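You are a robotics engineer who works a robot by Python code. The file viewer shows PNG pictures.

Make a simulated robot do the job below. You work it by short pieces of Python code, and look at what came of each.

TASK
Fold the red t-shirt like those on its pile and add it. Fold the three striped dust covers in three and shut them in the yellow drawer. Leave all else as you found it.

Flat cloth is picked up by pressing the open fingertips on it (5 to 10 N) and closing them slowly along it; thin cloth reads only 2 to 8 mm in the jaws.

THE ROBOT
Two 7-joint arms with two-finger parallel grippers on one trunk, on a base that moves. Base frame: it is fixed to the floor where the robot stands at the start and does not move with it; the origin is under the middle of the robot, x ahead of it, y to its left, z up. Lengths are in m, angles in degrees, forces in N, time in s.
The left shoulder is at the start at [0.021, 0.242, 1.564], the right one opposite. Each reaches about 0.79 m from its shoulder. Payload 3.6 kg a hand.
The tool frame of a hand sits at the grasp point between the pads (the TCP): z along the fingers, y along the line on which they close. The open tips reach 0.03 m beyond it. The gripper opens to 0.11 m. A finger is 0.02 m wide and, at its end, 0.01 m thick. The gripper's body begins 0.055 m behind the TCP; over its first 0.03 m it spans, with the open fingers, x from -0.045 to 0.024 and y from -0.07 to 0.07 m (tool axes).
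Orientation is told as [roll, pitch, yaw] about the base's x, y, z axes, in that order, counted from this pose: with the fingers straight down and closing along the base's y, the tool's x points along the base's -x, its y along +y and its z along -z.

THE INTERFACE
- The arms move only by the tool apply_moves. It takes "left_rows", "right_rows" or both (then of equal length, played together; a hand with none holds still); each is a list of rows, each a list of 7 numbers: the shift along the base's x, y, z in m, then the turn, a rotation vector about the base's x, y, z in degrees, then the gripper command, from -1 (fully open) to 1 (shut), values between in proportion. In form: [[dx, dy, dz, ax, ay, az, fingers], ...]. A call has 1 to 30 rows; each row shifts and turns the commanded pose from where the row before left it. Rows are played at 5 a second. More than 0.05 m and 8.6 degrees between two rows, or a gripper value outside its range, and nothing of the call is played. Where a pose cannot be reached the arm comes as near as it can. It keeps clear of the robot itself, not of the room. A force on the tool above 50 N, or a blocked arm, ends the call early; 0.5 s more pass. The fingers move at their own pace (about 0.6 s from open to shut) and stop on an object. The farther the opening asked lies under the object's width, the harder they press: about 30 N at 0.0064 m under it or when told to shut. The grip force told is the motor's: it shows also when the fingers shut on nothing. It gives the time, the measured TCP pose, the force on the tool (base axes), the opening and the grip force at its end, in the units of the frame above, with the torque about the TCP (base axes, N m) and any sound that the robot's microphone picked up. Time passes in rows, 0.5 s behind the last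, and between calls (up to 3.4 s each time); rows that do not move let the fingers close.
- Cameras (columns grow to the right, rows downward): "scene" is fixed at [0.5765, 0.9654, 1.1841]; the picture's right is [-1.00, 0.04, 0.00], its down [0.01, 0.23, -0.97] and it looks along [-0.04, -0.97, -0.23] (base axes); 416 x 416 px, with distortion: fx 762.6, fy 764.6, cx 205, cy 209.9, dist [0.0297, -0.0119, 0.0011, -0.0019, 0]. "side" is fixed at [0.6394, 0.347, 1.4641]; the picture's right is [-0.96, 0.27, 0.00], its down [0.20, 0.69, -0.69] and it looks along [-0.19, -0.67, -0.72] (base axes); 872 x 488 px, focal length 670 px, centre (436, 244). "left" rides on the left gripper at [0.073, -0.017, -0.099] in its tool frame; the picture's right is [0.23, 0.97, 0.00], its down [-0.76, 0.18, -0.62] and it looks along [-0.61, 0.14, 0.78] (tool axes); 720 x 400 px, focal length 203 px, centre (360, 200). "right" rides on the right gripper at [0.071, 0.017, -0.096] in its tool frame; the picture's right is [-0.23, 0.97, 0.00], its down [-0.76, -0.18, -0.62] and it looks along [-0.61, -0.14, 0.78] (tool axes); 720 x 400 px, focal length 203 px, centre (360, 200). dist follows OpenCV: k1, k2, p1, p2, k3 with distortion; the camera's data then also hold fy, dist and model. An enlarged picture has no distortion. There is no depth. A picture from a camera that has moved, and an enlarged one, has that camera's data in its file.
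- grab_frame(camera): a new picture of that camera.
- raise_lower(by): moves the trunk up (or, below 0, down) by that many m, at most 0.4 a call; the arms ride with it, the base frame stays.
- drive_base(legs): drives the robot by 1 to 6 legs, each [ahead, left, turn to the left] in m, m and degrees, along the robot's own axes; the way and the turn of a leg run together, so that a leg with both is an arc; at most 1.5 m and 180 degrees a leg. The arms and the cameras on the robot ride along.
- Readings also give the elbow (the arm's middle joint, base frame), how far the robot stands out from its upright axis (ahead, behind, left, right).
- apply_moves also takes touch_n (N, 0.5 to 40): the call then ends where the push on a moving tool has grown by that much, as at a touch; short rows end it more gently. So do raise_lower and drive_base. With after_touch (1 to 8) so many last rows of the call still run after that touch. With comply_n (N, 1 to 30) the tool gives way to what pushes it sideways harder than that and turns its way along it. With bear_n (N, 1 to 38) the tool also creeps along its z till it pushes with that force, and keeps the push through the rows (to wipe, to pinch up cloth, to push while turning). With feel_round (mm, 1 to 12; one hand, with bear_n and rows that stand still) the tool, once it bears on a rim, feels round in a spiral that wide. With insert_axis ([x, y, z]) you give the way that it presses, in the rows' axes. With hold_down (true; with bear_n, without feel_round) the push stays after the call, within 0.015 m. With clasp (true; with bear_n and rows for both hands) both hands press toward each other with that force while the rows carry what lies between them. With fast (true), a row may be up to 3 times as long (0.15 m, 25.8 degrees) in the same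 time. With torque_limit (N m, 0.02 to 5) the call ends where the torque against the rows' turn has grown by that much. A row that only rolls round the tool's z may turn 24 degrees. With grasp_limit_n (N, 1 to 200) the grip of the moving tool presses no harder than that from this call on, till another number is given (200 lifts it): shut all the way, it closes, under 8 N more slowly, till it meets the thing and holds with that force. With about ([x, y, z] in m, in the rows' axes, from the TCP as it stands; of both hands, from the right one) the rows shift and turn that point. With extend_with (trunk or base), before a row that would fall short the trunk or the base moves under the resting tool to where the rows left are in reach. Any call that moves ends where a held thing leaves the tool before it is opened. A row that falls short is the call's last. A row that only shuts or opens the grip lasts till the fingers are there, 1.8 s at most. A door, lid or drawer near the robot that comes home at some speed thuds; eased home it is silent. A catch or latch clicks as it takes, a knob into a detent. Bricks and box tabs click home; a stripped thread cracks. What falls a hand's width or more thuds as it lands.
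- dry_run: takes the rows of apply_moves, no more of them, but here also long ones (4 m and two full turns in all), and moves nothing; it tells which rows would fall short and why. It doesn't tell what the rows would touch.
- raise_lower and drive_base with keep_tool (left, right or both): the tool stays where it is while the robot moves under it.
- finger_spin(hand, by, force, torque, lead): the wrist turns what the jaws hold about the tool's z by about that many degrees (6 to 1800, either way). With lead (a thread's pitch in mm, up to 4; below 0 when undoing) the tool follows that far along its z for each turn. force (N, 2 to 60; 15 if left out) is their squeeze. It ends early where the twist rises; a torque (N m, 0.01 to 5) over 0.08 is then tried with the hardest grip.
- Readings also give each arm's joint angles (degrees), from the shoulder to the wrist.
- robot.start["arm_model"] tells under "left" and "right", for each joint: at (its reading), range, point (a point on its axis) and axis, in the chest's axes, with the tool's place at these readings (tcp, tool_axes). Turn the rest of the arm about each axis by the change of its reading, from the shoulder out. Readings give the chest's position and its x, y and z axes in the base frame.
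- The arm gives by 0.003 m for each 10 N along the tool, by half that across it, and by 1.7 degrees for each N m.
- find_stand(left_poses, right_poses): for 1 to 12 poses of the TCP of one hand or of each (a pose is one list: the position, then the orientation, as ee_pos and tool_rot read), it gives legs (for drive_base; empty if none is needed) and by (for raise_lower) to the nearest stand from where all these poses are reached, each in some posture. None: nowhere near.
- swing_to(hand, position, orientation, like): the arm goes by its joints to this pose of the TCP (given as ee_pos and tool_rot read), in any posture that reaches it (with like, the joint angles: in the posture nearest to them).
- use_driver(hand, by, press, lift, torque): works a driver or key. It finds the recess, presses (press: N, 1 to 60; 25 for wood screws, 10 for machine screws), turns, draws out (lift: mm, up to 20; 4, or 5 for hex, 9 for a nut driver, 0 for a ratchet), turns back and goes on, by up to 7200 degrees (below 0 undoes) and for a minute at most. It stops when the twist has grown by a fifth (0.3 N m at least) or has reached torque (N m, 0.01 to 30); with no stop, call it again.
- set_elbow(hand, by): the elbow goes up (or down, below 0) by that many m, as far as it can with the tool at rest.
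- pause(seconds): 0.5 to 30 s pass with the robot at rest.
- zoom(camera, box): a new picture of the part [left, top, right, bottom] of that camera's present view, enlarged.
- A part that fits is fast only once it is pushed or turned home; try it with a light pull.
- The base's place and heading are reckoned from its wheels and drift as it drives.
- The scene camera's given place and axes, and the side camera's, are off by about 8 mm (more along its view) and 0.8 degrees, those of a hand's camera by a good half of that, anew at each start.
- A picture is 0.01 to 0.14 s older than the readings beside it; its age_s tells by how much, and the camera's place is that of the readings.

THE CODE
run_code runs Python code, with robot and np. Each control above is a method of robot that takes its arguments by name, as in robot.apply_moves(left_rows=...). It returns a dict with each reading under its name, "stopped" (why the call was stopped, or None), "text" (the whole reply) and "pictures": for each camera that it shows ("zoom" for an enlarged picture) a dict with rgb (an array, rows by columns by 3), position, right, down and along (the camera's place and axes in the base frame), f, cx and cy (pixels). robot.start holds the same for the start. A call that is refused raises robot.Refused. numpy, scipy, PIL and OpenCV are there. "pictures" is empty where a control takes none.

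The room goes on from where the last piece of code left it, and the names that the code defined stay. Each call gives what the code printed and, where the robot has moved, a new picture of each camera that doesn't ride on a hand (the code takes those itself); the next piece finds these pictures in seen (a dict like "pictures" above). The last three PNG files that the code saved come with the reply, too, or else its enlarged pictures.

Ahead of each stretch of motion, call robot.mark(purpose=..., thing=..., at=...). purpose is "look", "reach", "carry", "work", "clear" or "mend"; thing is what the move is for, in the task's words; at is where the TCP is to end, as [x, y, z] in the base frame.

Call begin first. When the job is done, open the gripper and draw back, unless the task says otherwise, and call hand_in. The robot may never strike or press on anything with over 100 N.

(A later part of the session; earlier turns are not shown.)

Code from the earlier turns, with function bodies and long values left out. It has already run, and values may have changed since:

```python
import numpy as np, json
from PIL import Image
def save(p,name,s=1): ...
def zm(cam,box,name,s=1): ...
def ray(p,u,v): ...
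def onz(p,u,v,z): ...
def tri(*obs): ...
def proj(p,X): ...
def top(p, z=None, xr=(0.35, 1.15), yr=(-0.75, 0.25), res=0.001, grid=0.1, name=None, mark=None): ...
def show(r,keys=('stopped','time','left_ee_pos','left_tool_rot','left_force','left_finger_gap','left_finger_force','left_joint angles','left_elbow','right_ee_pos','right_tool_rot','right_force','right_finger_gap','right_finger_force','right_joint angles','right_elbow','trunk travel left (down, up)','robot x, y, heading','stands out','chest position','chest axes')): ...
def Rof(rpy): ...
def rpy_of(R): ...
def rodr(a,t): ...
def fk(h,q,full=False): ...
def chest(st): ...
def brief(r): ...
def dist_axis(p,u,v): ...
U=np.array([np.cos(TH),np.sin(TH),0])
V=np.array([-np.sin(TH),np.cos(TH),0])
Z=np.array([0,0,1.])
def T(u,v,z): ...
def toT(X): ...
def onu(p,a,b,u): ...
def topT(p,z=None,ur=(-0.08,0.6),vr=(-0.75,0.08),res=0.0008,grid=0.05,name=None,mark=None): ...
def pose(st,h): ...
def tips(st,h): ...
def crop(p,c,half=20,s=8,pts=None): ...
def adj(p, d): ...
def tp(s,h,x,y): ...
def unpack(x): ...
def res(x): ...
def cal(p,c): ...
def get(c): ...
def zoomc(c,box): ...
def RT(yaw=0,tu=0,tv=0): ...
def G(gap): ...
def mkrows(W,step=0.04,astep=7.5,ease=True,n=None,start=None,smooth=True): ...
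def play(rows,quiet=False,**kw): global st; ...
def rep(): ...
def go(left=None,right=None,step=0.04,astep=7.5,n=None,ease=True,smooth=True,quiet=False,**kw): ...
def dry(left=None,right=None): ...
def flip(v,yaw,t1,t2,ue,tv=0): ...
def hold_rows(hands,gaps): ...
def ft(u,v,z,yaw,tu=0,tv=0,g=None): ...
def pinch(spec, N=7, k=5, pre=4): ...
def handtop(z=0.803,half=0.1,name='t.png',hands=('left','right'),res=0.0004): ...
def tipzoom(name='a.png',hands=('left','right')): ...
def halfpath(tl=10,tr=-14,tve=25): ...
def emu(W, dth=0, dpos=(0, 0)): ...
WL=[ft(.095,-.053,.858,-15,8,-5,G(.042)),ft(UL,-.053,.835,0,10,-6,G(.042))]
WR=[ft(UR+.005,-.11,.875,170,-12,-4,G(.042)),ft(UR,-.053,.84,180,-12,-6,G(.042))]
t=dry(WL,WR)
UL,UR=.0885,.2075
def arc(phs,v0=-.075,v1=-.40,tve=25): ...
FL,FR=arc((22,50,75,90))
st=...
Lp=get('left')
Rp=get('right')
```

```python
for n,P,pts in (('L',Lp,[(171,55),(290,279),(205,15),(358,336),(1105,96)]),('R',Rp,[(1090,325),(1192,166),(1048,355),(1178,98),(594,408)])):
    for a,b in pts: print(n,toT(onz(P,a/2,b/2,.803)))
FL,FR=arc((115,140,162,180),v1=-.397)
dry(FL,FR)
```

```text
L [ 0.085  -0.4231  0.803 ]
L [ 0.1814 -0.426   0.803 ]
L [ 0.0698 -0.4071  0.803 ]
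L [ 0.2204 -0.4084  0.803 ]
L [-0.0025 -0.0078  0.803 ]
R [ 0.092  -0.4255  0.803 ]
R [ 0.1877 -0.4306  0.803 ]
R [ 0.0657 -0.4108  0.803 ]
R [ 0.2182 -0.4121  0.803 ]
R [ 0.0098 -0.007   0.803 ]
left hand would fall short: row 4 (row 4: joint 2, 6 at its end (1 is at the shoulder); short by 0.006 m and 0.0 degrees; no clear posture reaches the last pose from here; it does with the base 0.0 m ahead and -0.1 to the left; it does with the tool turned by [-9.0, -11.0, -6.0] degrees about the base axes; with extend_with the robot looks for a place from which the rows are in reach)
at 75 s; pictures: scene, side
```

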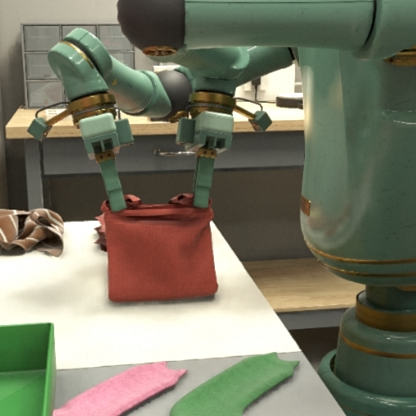

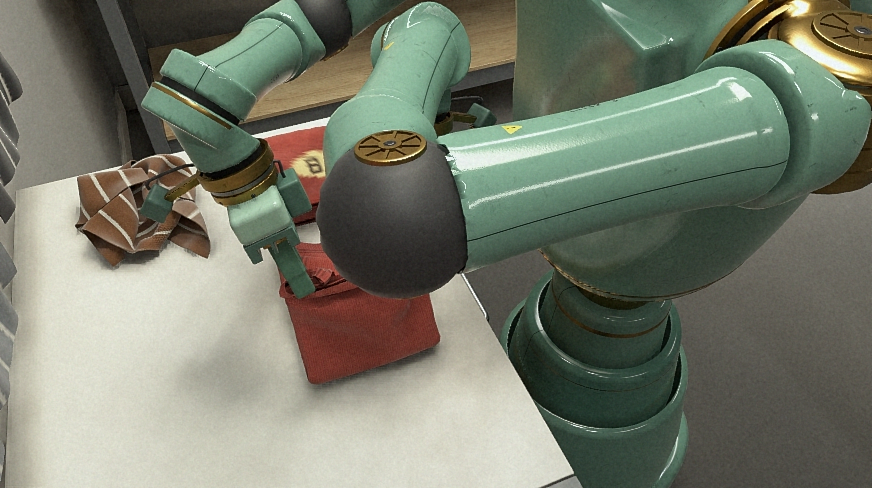

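```python
UL,UR=.086,.205
FL,FR=arc((115,140,162,180),v1=-.390,tve=18)
if 'every row' in dry(FL,FR):
    robot.mark(purpose='work',thing='red t-shirt',at=FL[-1][0].tolist())
    go(FL,FR,step=0.022)
    Sp=get('side');topT(Sp,z=0.812,name='t1.png',ur=(0.0,0.35),vr=(-0.5,-0.1),res=0.0005)
    Lp=get('left');Rp=get('right');save(Lp,'l.png',2);save(Rp,'r.png',2)
```

```text
every row is in reach
t=78.0 stopped=None
 L pos=[0.548, -0.2932, 0.8522] rot=[17.8, -9.8, 6.3] F=[0.2, 0.2, 0.8] gap=0.0049 gf=24.3 q=[82.3, -20.9, -109.1, 79.3, 113.2, -116.0, 148.9] elbow=[0.5529, -0.0792, 1.1141]
 R pos=[0.6776, -0.279, 0.8554] rot=[-18.1, -11.9, -173.7] F=[-0.1, 0.2, 0.9] gap=0.005 gf=24.7 q=[51.0, 24.2, -51.2, 89.9, 109.2, -119.5, -91.8] elbow=[0.515, -0.5339, 0.996]
 base=[0.217, -0.1964, 2.4] chest=[0.2687, -0.1944, 1.2003] cx=[0.99, 0.0371, -0.1359] trunk=[-0.313, 0.45] out=[0.58, 0.31, 0.31, 0.43]
  !! left joints allow a turn about the tool's z of: [340.0, -20.0]
  !! right joints allow a turn about the tool's z of: [310.0, -90.0]
 T: L [ 0.0804 -0.3992  0.8522] R [ 0.2107 -0.3991  0.8554]
at 78 s; pictures: scene, side, t1.png, l.png, r.png
```

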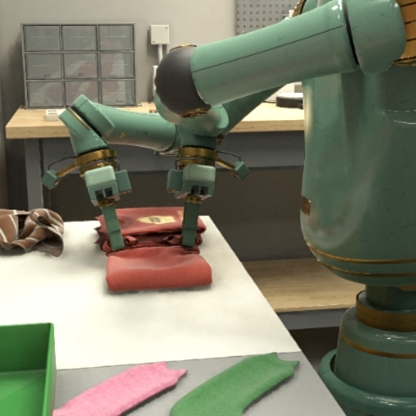

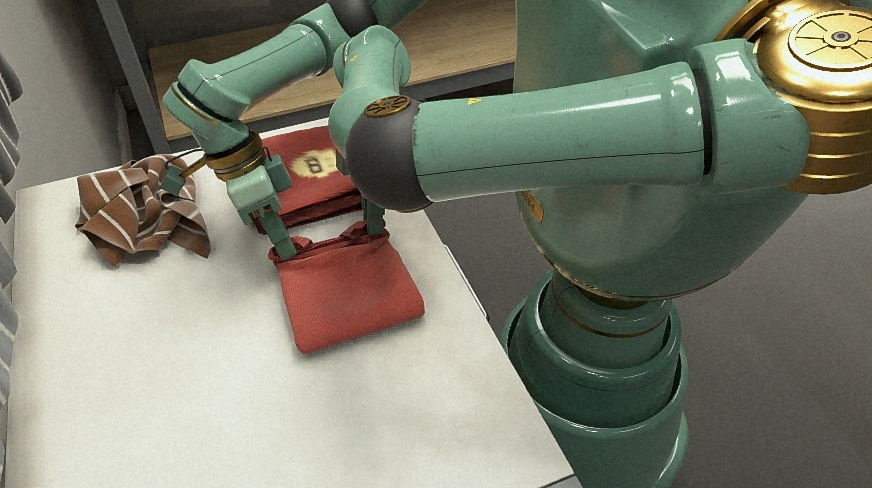

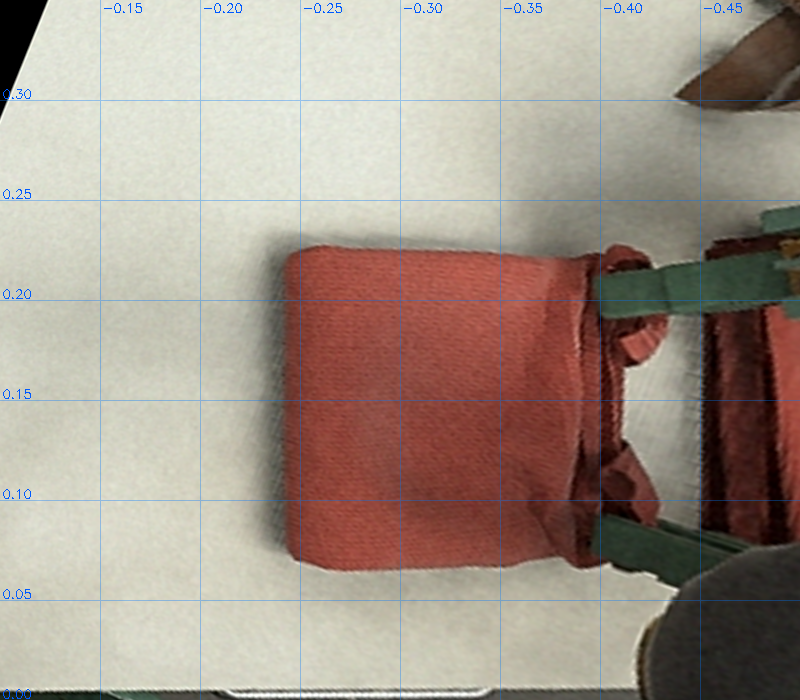

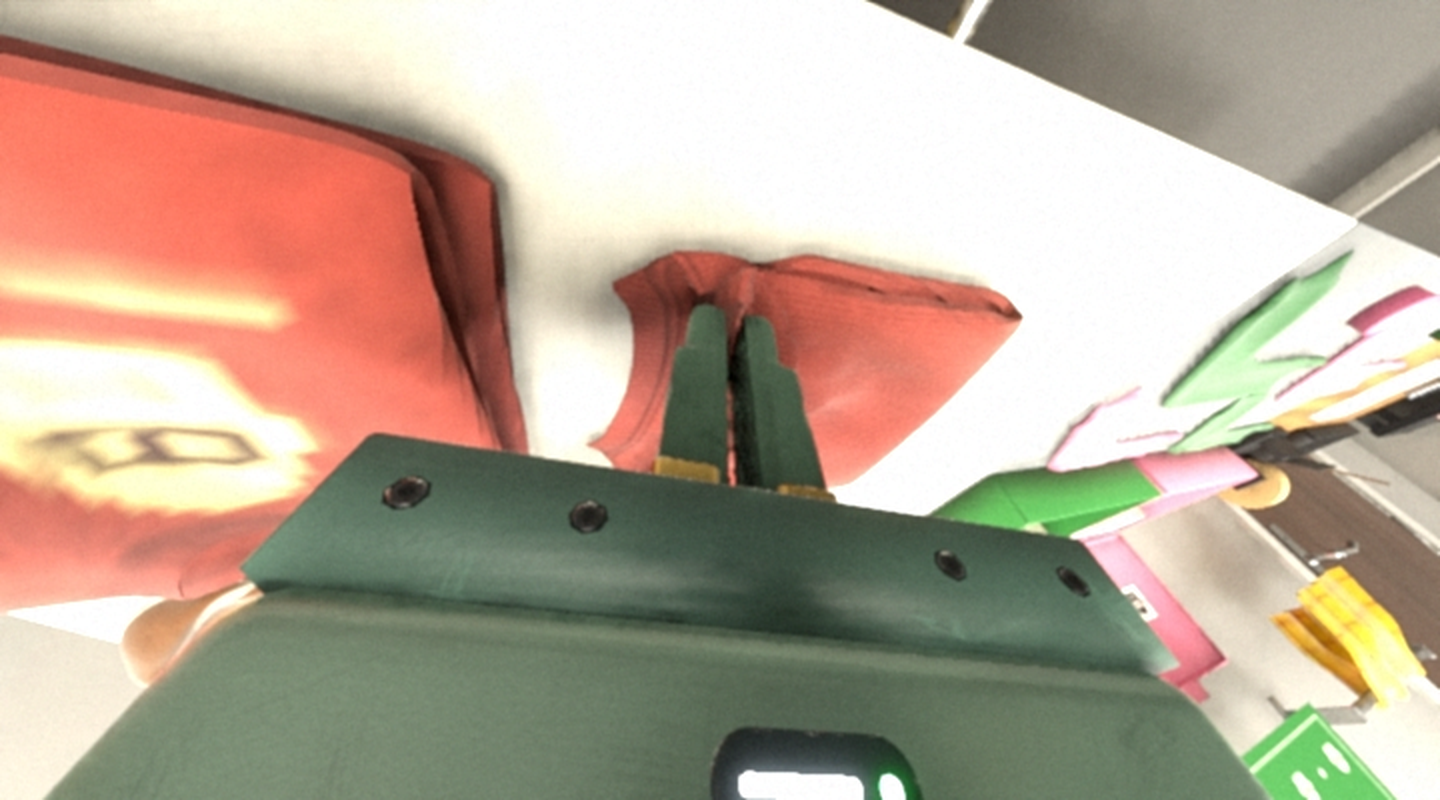

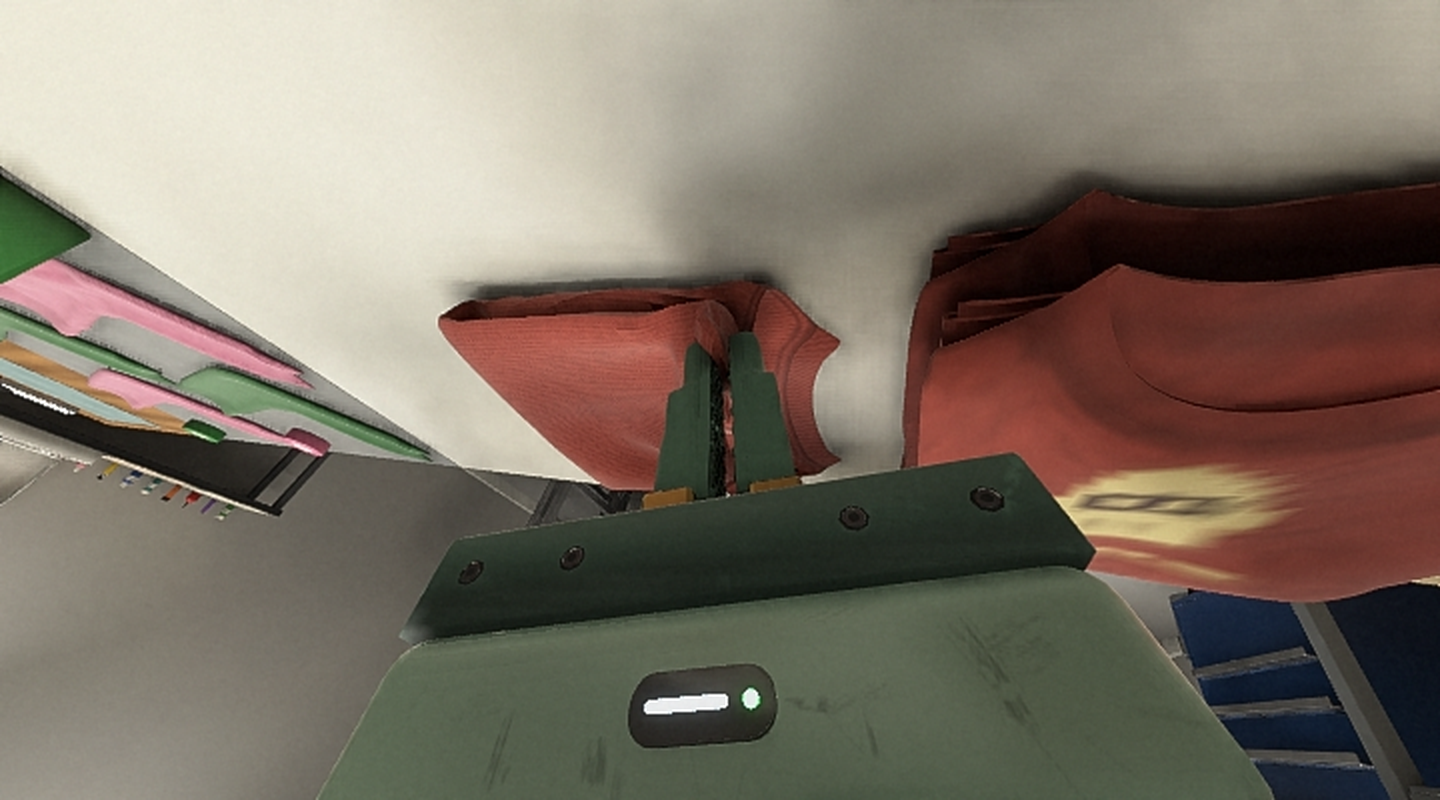

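```python
robot.mark(purpose='clear',thing='red t-shirt',at=T(.085,-.39,.89).tolist())
def rel(u,yaw,tu,dz): return [ft(u,-.397,.822+dz,yaw,tu,12,G(.022)),ft(u,-.408,.820+dz,yaw,tu,4,G(.04)),ft(u,-.422,.823+dz,yaw,tu,-2),ft(u,-.424,.845+dz,yaw,tu,-4),ft(u,-.40,.868+dz,yaw,tu,-5)]
WL,WR=rel(UL,0,10,0),rel(UR,180,-12,.004)
if 'every row' in dry(WL,WR):
    go(WL,WR,step=0.015,astep=6)
    Sp=get('side');topT(Sp,z=0.812,name='t1.png',ur=(0.0,0.35),vr=(-0.5,-0.1),res=0.0005)
    zm('scene',[90,200,230,310],'z.png',2)
    Lp=get('left');Rp=get('right');Image.fromarray(np.vstack([Lp['rgb'],Rp['rgb']])).resize((1296,1440)).save('h.png')
```

```text
every row is in reach
t=81.0 stopped=None
 L pos=[0.5489, -0.2914, 0.8973] rot=[-4.6, -10.2, 6.3] F=[0.2, 0.0, -0.2] gap=0.0398 gf=0.0 q=[82.7, -5.4, -99.4, 103.2, 94.9, -104.0, 147.7] elbow=[0.577, 0.001, 1.1131]
 R pos=[0.6781, -0.2773, 0.9017] rot=[5.2, -12.2, -173.9] F=[-0.2, 0.3, 0.2] gap=0.04 gf=0.1 q=[70.7, 20.3, -72.5, 89.3, 123.9, -136.4, -68.0] elbow=[0.5731, -0.5071, 1.068]
 base=[0.217, -0.1964, 2.4] chest=[0.2689, -0.1944, 1.2] cx=[0.99, 0.0371, -0.1363] trunk=[-0.313, 0.45] out=[0.58, 0.31, 0.3, 0.4]
  !! left joints allow a turn about the tool's z of: [320.0, -20.0]
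  !! right joints allow a turn about the tool's z of: [280.0, -120.0]
 T: L [ 0.0814 -0.3975  0.8973] R [ 0.2114 -0.3975  0.9017]
at 81 s; pictures: scene, side, t1.png, z.png, h.png
```

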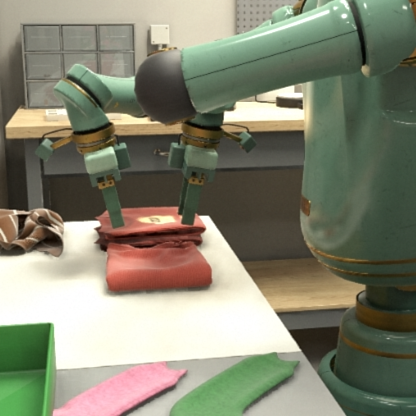

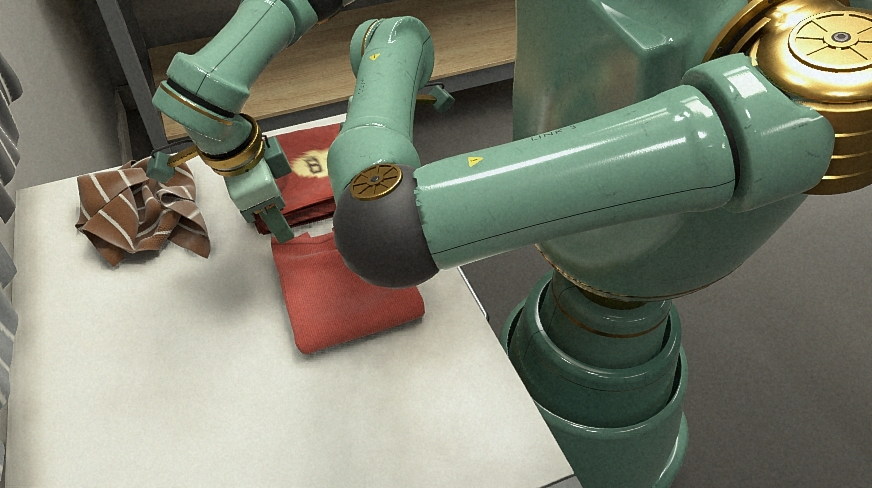

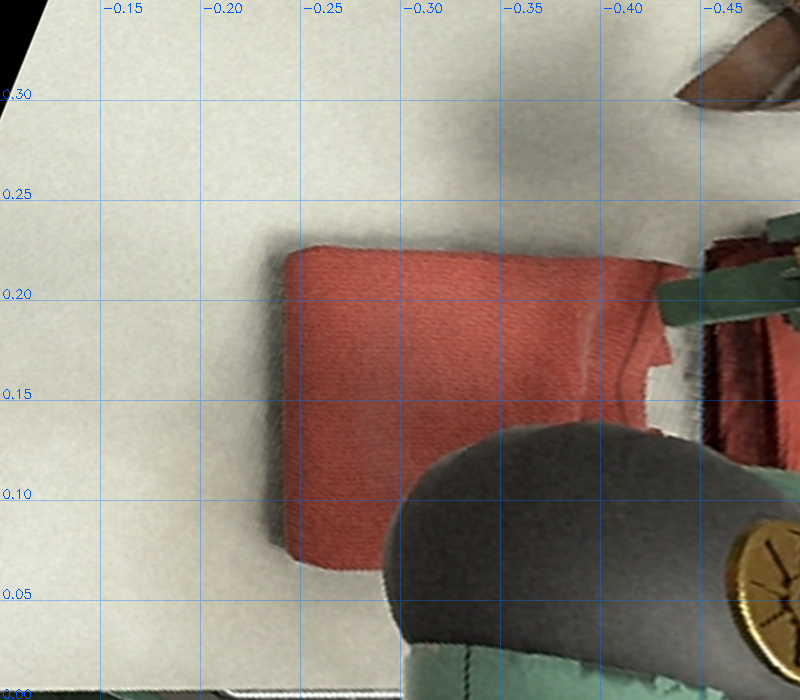

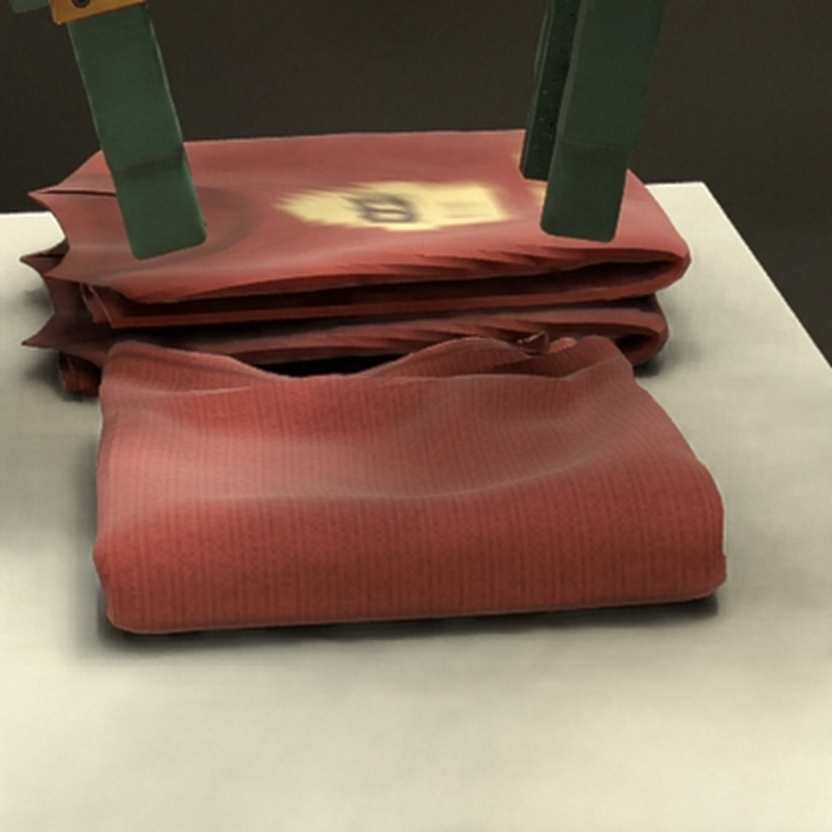

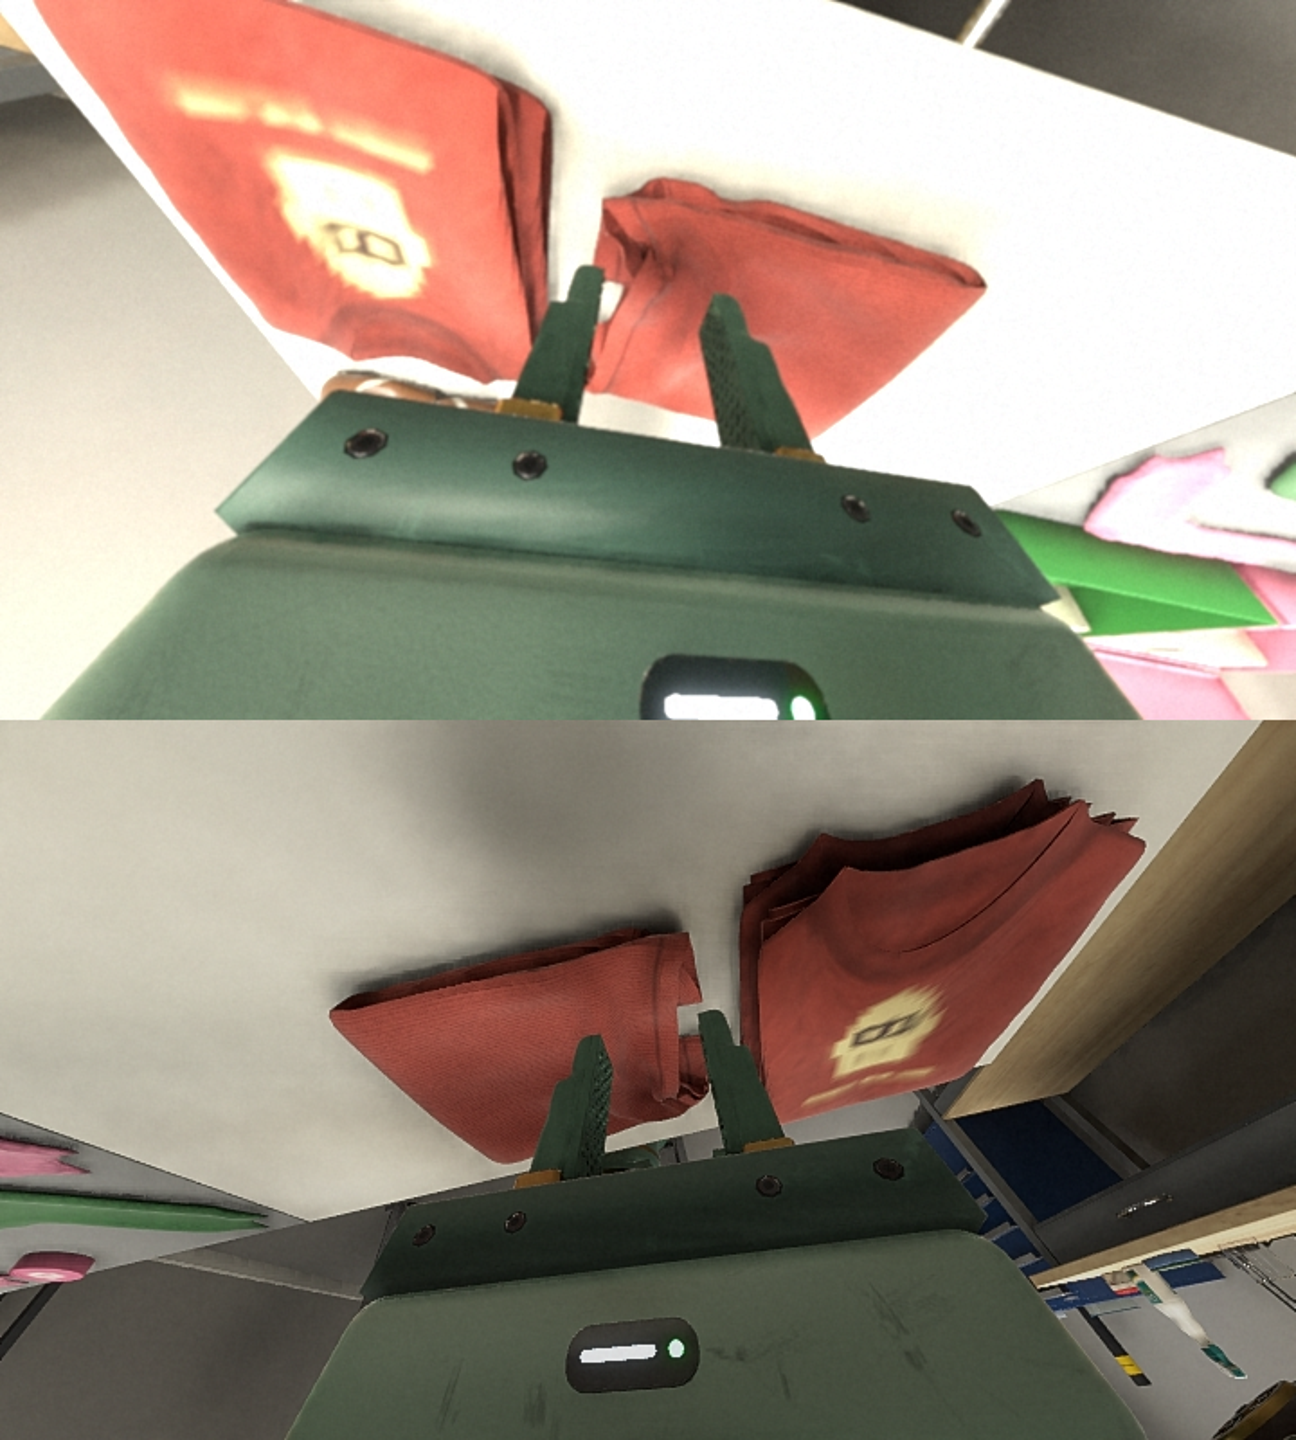

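```python
VF=-.257
WL=[ft(.087,-.30,.865,0,10,-9,G(.052)),ft(.087,VF,.842,0,10,-12,G(.052))]
WR=[ft(.205,-.30,.869,180,-12,-9,G(.052)),ft(.205,VF,.846,180,-12,-12,G(.052))]
def pair(u,v,z,ang,lean,half=.059,g=1):
    # both hands side by side round (u,v,z); ang 0: left hand nearer to the robot; lean: tilt toward the pair's +v side
    Rz=rodr(Z,np.radians(ang));c=T(u,v,z);out=[]
    for s,yaw,tu,dz in((-1,0,10,0),(1,180,-12,.004)):
        R=Rz@rodr(U,np.radians(lean))@RT(yaw,tu,0);out.append((c+Rz@U*s*half+dz*Z-0.03*R[:,2],R,g))
    return out
def pairs(lst): 
    a=[pair(*x) for x in lst];return [p[0] for p in a],[p[1] for p in a]
PL,PR=pairs([(.146,-.28,.81,0,-12),(.146,-.30,.90,0,-5),(.17,-.33,1.0,-25,0),(.22,-.37,1.02,-60,5),(.25,-.38,1.02,-90,10)])
dry(WL+PL,WR+PR)
QL,QR=pairs([(.25,-.548,1.02,-90,10),(.2,-.548,.96,-90,15),(.13,-.548,.895,-90,20),(.08,-.548,.855,-90,20),(.05,-.548,.87,-90,5),(.06,-.548,.92,-90,0)])
for dv in(-.17,-.22):
    dry(emu(QL,3.8,(0,dv)),emu(QR,3.8,(0,dv)))
robot.mark(purpose='reach',thing='red t-shirt',at=WL[-1][0].tolist())
go(WL,WR,step=0.03);Lp,Rp=handtop(z=.812)
```

```text
every row is in reach
left hand would fall short: row 4 (row 4: the arm would meet the robot's body; short by 0.005 m and 0.0 degrees; another posture of the arm reaches the last pose; with extend_with the robot looks for a place from which the rows are in reach)
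right hand would fall short: row 4, 5, 6 (row 4: joint 4 at its end (1 is at the shoulder); short by 0.054 m and 0.0 degrees; the last pose is in reach with the trunk moved by 0.05 m; with extend_with the robot looks for a place from which the rows are in reach)
right hand would fall short: row 4, 5 (row 4: joint 4 at its end (1 is at the shoulder); short by 0.03 m and 0.0 degrees; the last pose is in reach with the trunk moved by -0.25 m; with extend_with the robot looks for a place from which the rows are in reach)
t=83.1 stopped=None
 L pos=[0.5325, -0.1446, 0.871] rot=[-12.3, -10.2, 6.2] F=[0.1, 0.3, -0.3] gap=0.0518 gf=0.0 q=[75.3, 27.5, -101.5, 130.8, 75.3, -94.9, 139.3] elbow=[0.5401, 0.1768, 1.0822]
 R pos=[0.6612, -0.132, 0.8747] rot=[11.8, -11.8, -173.9] F=[-0.2, 0.3, 0.4] gap=0.052 gf=0.0 q=[71.3, -8.6, -77.8, 61.5, 115.3, -135.5, -66.6] elbow=[0.5691, -0.3499, 1.068]
 base=[0.217, -0.1964, 2.4] chest=[0.2687, -0.194, 1.2007] cx=[0.9901, 0.0371, -0.1356] trunk=[-0.313, 0.45] out=[0.56, 0.31, 0.42, 0.3]
  !! left joints allow a turn about the tool's z of: [340.0, -30.0]
  !! right joints allow a turn about the tool's z of: [270.0, -120.0]
 T: L [ 0.081  -0.2498  0.871 ] R [ 0.2103 -0.2512  0.8747]
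at 83 s; pictures: scene, side, t.png
```

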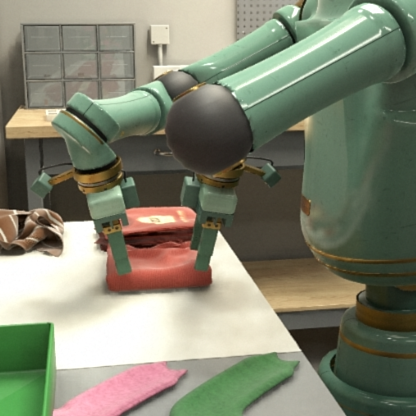

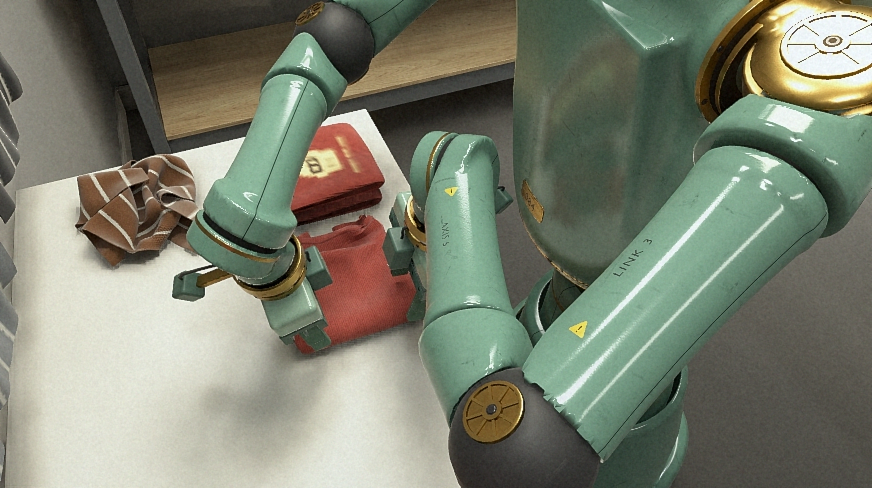

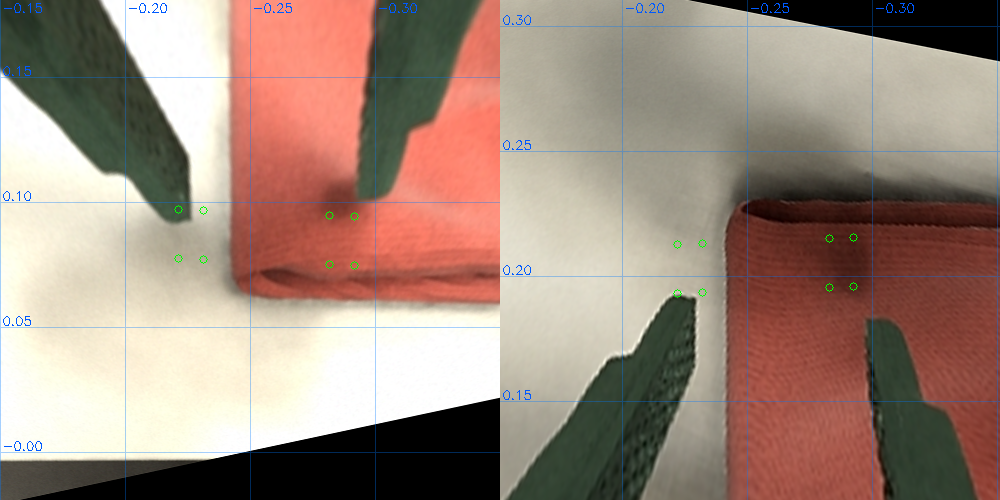

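```python
go(left=[ft(.085,VF,.814,0,10,-12)],right=[ft(.207,VF,.818,180,-12,-12)],step=0.02,quiet=True)
pinch({'left':(.052,-.021*V),'right':(.052,-.021*V)},N=6)
tipzoom();zm('scene',[90,210,230,320],'z.png',2)
```

```text
t=86.7 stopped=None
 L pos=[0.5359, -0.1678, 0.8369] rot=[-11.8, -10.0, 6.2] F=[0.5, 2.2, 6.7] gap=0.0084 gf=21.7 q=[70.9, 22.5, -102.5, 123.3, 71.0, -93.1, 137.6] elbow=[0.5389, 0.151, 1.0572]
 R pos=[0.6652, -0.1528, 0.8385] rot=[12.1, -12.0, -173.7] F=[-1.0, 1.9, 5.9] gap=0.0077 gf=23.3 q=[67.0, -6.2, -77.2, 60.9, 108.1, -131.7, -72.7] elbow=[0.5621, -0.363, 1.047]
 base=[0.217, -0.1963, 2.5] chest=[0.2679, -0.1936, 1.201] cx=[0.9902, 0.0371, -0.1349] trunk=[-0.313, 0.45] out=[0.57, 0.31, 0.4, 0.3]
  !! left joints allow a turn about the tool's z of: [340.0, -40.0]
  !! right joints allow a turn about the tool's z of: [280.0, -100.0]
 T: L [ 0.0819 -0.2732  0.8369] R [ 0.212  -0.2723  0.8385]
at 87 s; pictures: scene, side, a.png, z.png
```

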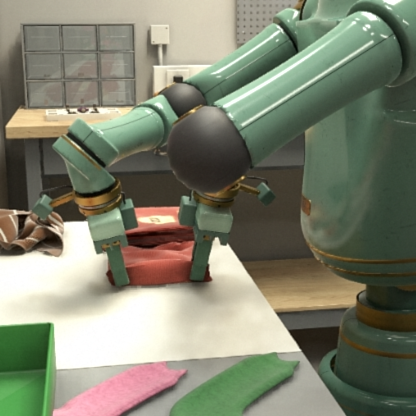

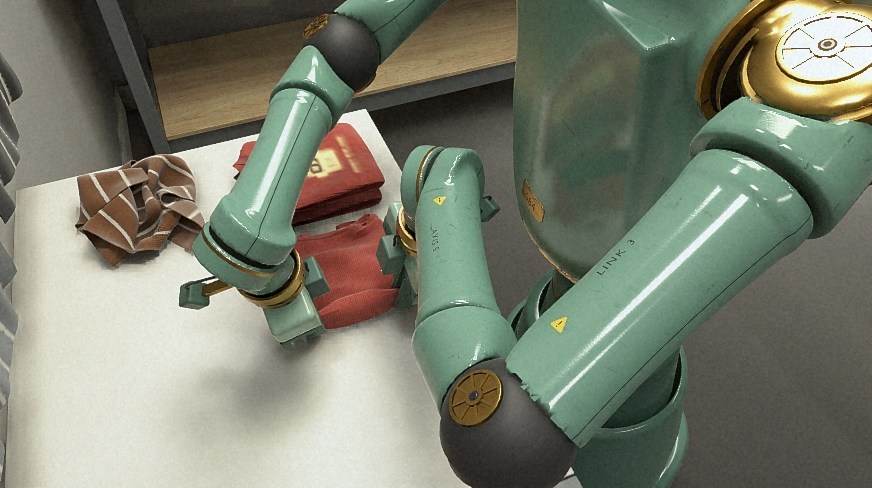

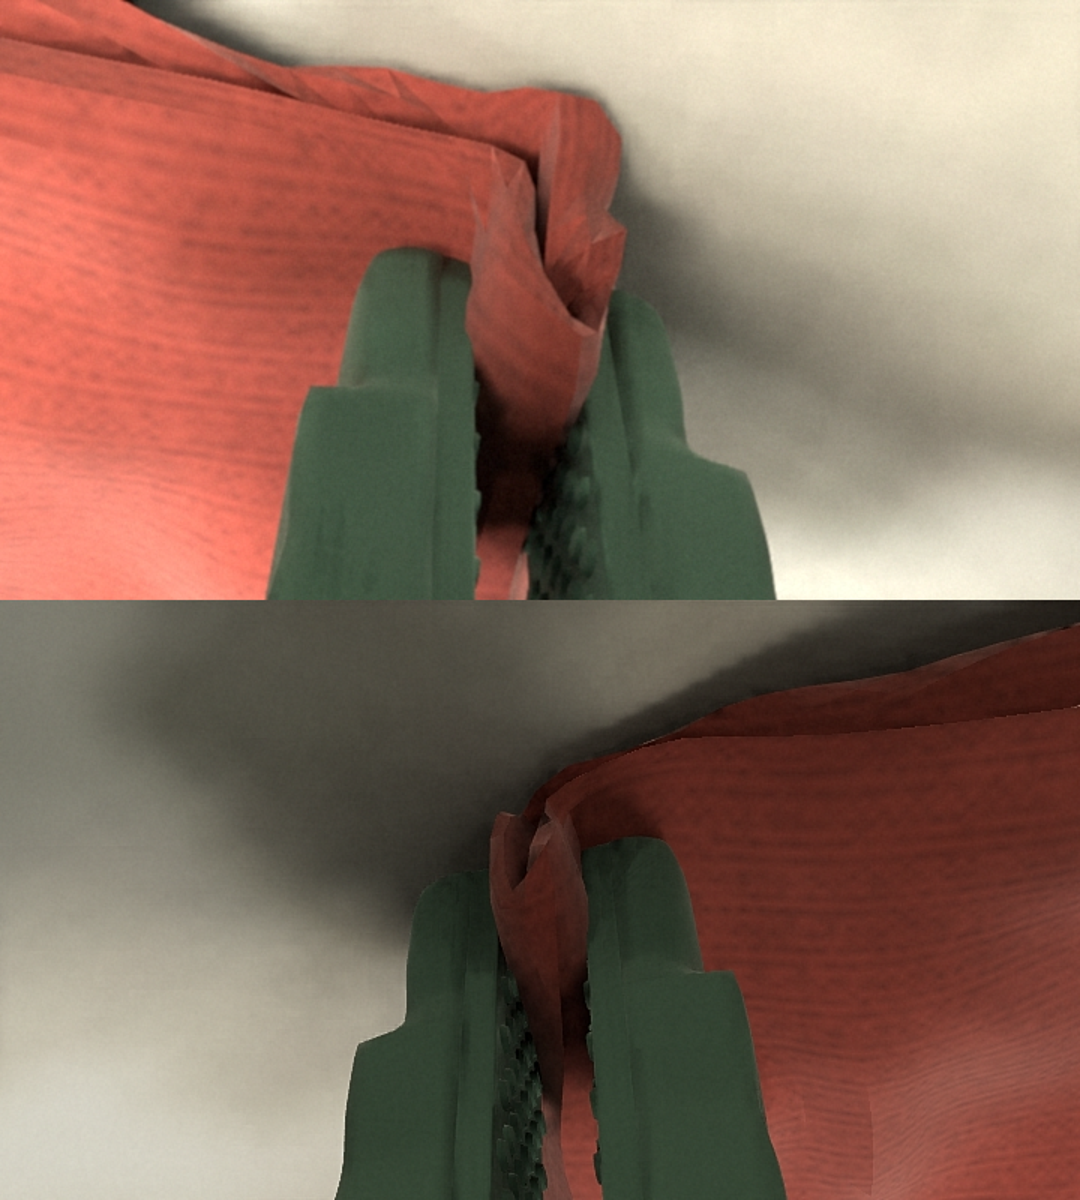

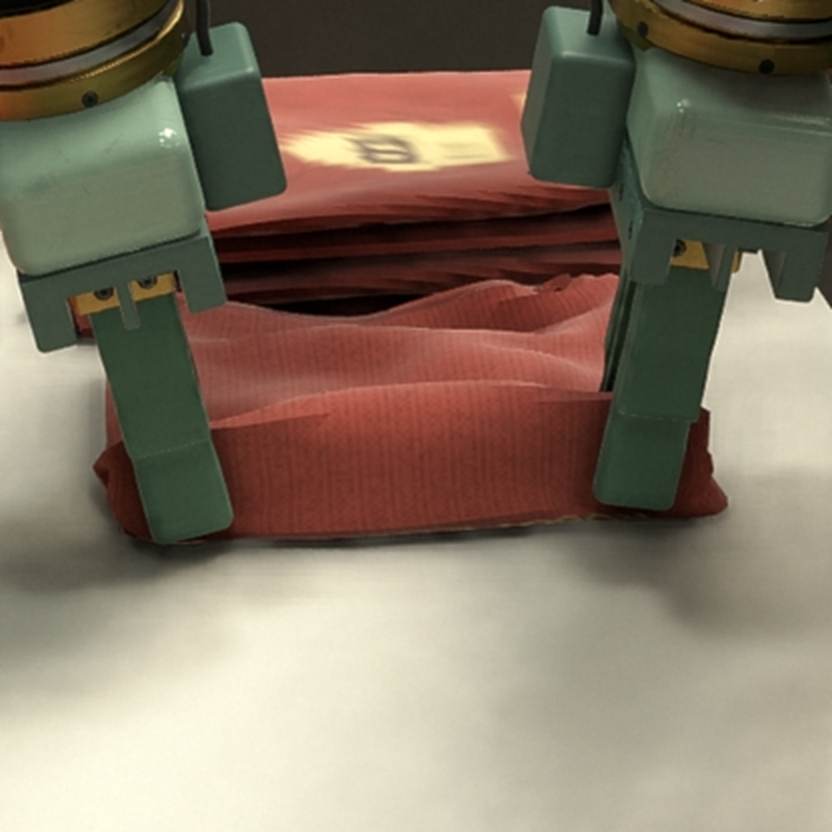

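```python
PL,PR=pairs([(.147,-.287,.85,0,-10,.0595),(.147,-.305,.92,0,-5,.0595),(.17,-.33,1.0,-20,0,.0595),(.24,-.35,1.025,-58,5,.0595),(.285,-.35,1.03,-90,10,.0595)])
if 'every row' in dry(PL,PR):
    robot.mark(purpose='carry',thing='red t-shirt',at=PL[-1][0].tolist())
    go(PL,PR,step=0.028,astep=6.5)
    zm('scene',[0,60,200,290],'z.png',2)
    Lp=get('left');Rp=get('right');Image.fromarray(np.vstack([Lp['rgb'],Rp['rgb']])).resize((1296,1440)).save('h.png')
```

```text
every row is in reach
t=91.4 stopped=None
 L pos=[0.7347, -0.1594, 1.0567] rot=[9.7, -9.9, -85.4] F=[-0.2, -2.8, -0.5] gap=0.0077 gf=23.8 q=[82.7, 13.8, -61.8, 92.2, 113.5, -127.6, 28.1] elbow=[0.579, 0.109, 1.13]
 R pos=[0.7484, -0.2893, 1.0608] rot=[-10.2, -12.0, 98.3] F=[0.4, 2.2, -0.3] gap=0.0072 gf=23.8 q=[91.4, 33.8, -72.9, 98.2, 118.6, -107.4, 2.1] elbow=[0.5772, -0.575, 1.1759]
 base=[0.217, -0.1964, 2.4] chest=[0.2689, -0.194, 1.2001] cx=[0.99, 0.0371, -0.1363] trunk=[-0.313, 0.45] out=[0.57, 0.31, 0.36, 0.46]
  !! left joints allow a turn about the tool's z of: [210.0, -200.0]
  !! right joints allow a turn about the tool's z of: [210.0, -200.0]
 T: L [ 0.2804 -0.2864  1.0567] R [ 0.28   -0.417   1.0608]
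at 92 s; pictures: scene, side, z.png, h.png
```

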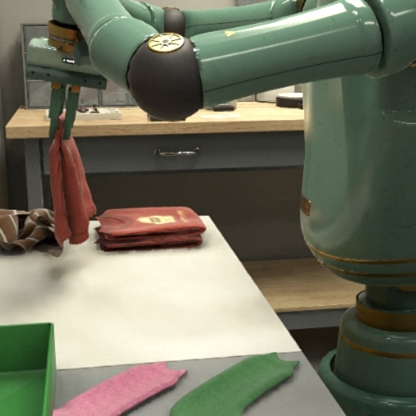

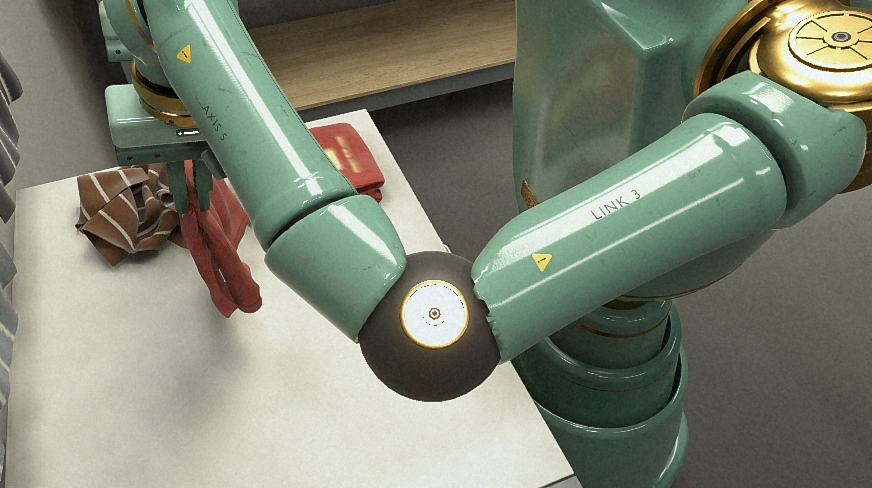

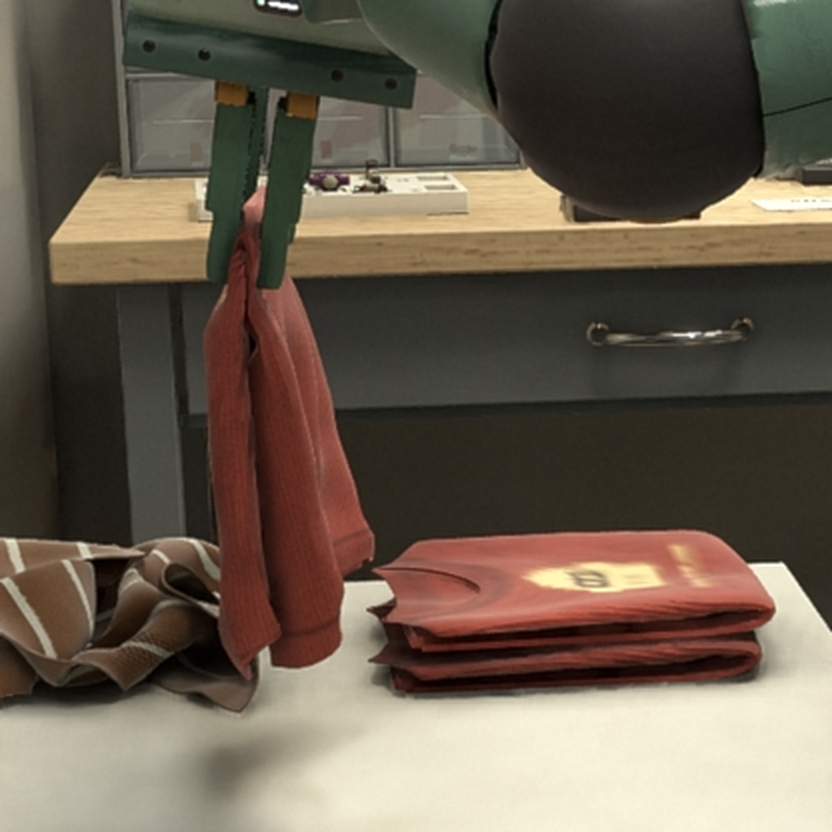

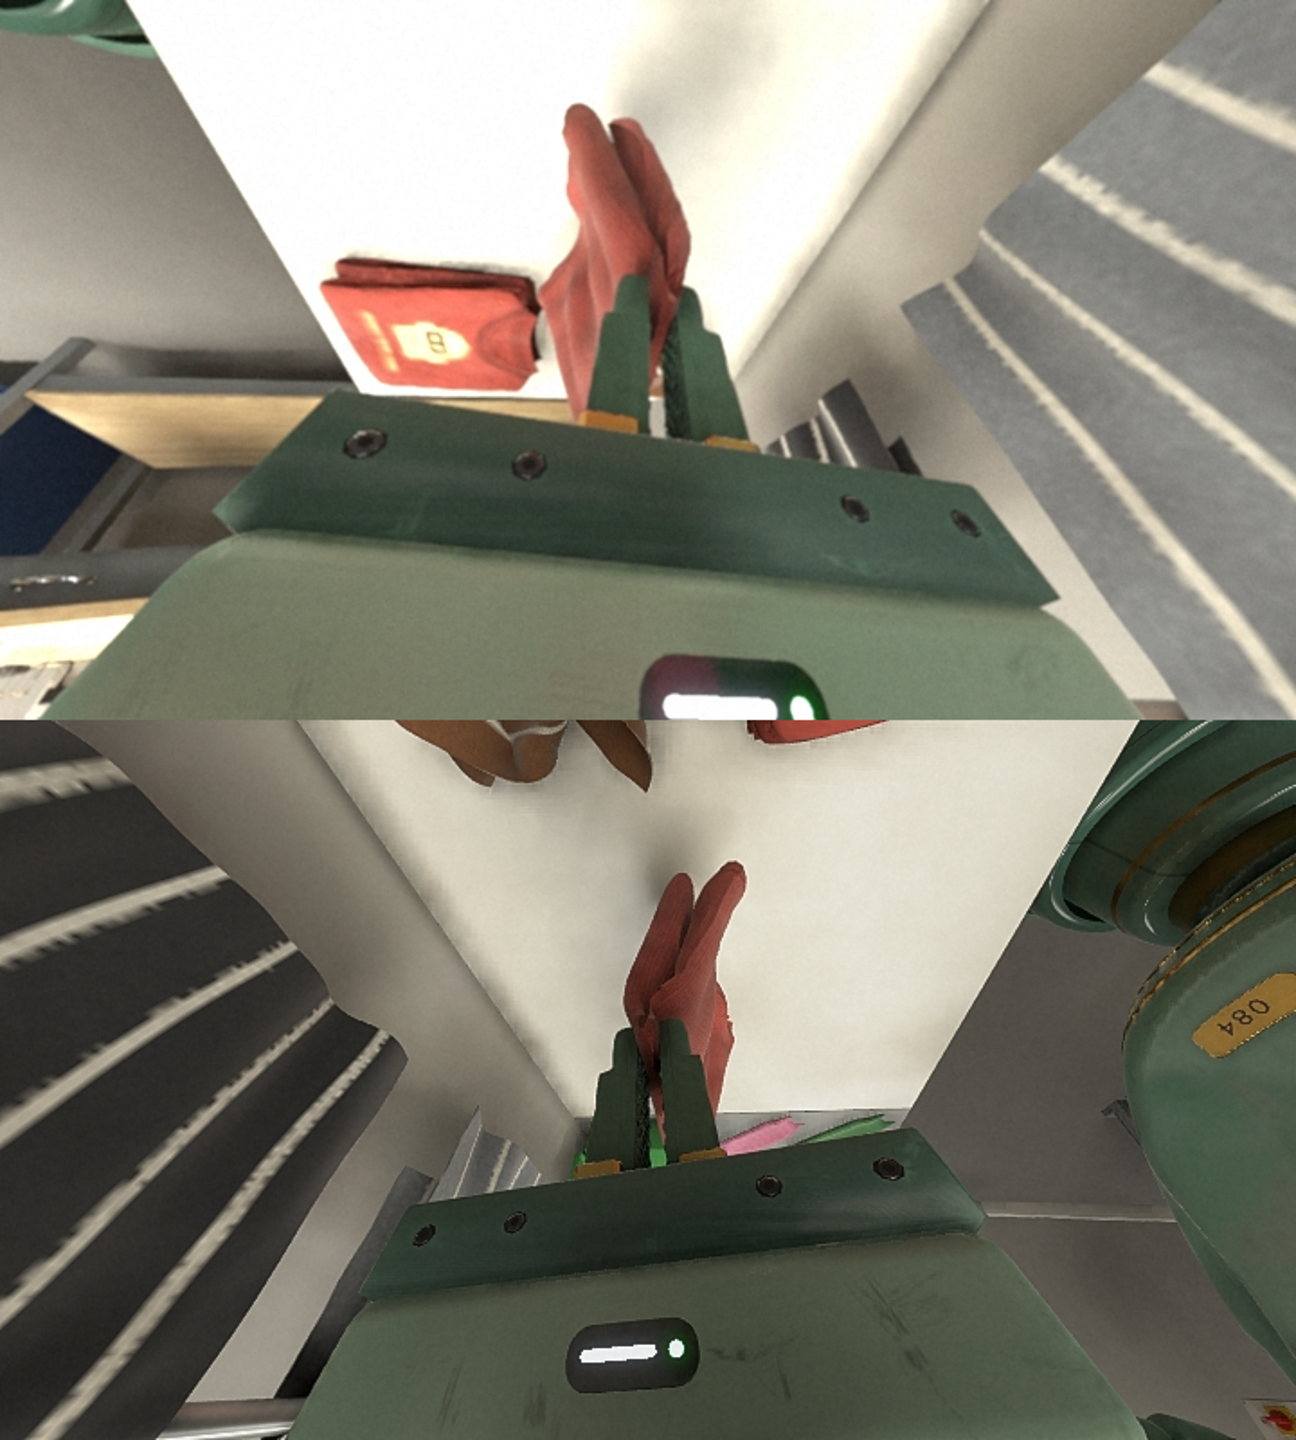

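```python
def drive_to(u,v,head=6.2,**kw):
    global st
    x,y,h=st['robot x, y, heading'];d=(T(u,v,0)-np.array([x,y,0]));dth=head-h
    a=rodr(Z,np.radians(-(h+dth/2)))@d
    k=1 if abs(dth)<1e-3 else np.radians(dth/2)/np.sin(np.radians(dth/2))
    st=robot.drive_base(legs=[[float(a[0]*k),float(a[1]*k),float(dth)]],**kw);rep();print(' base T',toT(np.array(st['robot x, y, heading'][:2]+[0])))
robot.mark(purpose='carry',thing='red t-shirt',at=T(.22,-.49,1.06).tolist())
drive_to(-.295,-.49)
Lp=get('left');Rp=get('right');Image.fromarray(np.vstack([Lp['rgb'],Rp['rgb']])).resize((1296,1440)).save('h.png')
a=topT(Lp,z=0.835,ur=(-.03,0.33),vr=(-0.72,-0.42),res=0.0005);b=topT(Rp,z=0.835,ur=(-.03,0.33),vr=(-0.72,-0.42),res=0.0005)
Image.fromarray(np.hstack([a,b])).save('t2.png')
```

```text
t=94.0 stopped=None
 L pos=[0.697, -0.3544, 1.0572] rot=[9.8, -9.9, -81.4] F=[0.0, -2.9, -0.4] gap=0.0077 gf=23.3 q=[82.7, 13.9, -61.8, 92.3, 113.5, -127.6, 28.2] elbow=[0.5231, -0.097, 1.13]
 R pos=[0.7197, -0.4836, 1.0607] rot=[-10.2, -12.1, 102.3] F=[0.2, 2.3, -0.4] gap=0.0072 gf=23.7 q=[91.4, 33.8, -72.8, 98.2, 118.7, -107.4, 2.1] elbow=[0.5678, -0.78, 1.1761]
 base=[0.1875, -0.4245, 5.8] chest=[0.2349, -0.4216, 1.2003] cx=[0.9851, 0.1054, -0.1361] trunk=[-0.313, 0.45] out=[0.57, 0.31, 0.36, 0.46]
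 T: L [ 0.2219 -0.4761  1.0572] R [ 0.2305 -0.607   1.0607]
 base T [-0.2922 -0.4908  0.    ]
at 94 s; pictures: scene, side, h.png, t2.png
```

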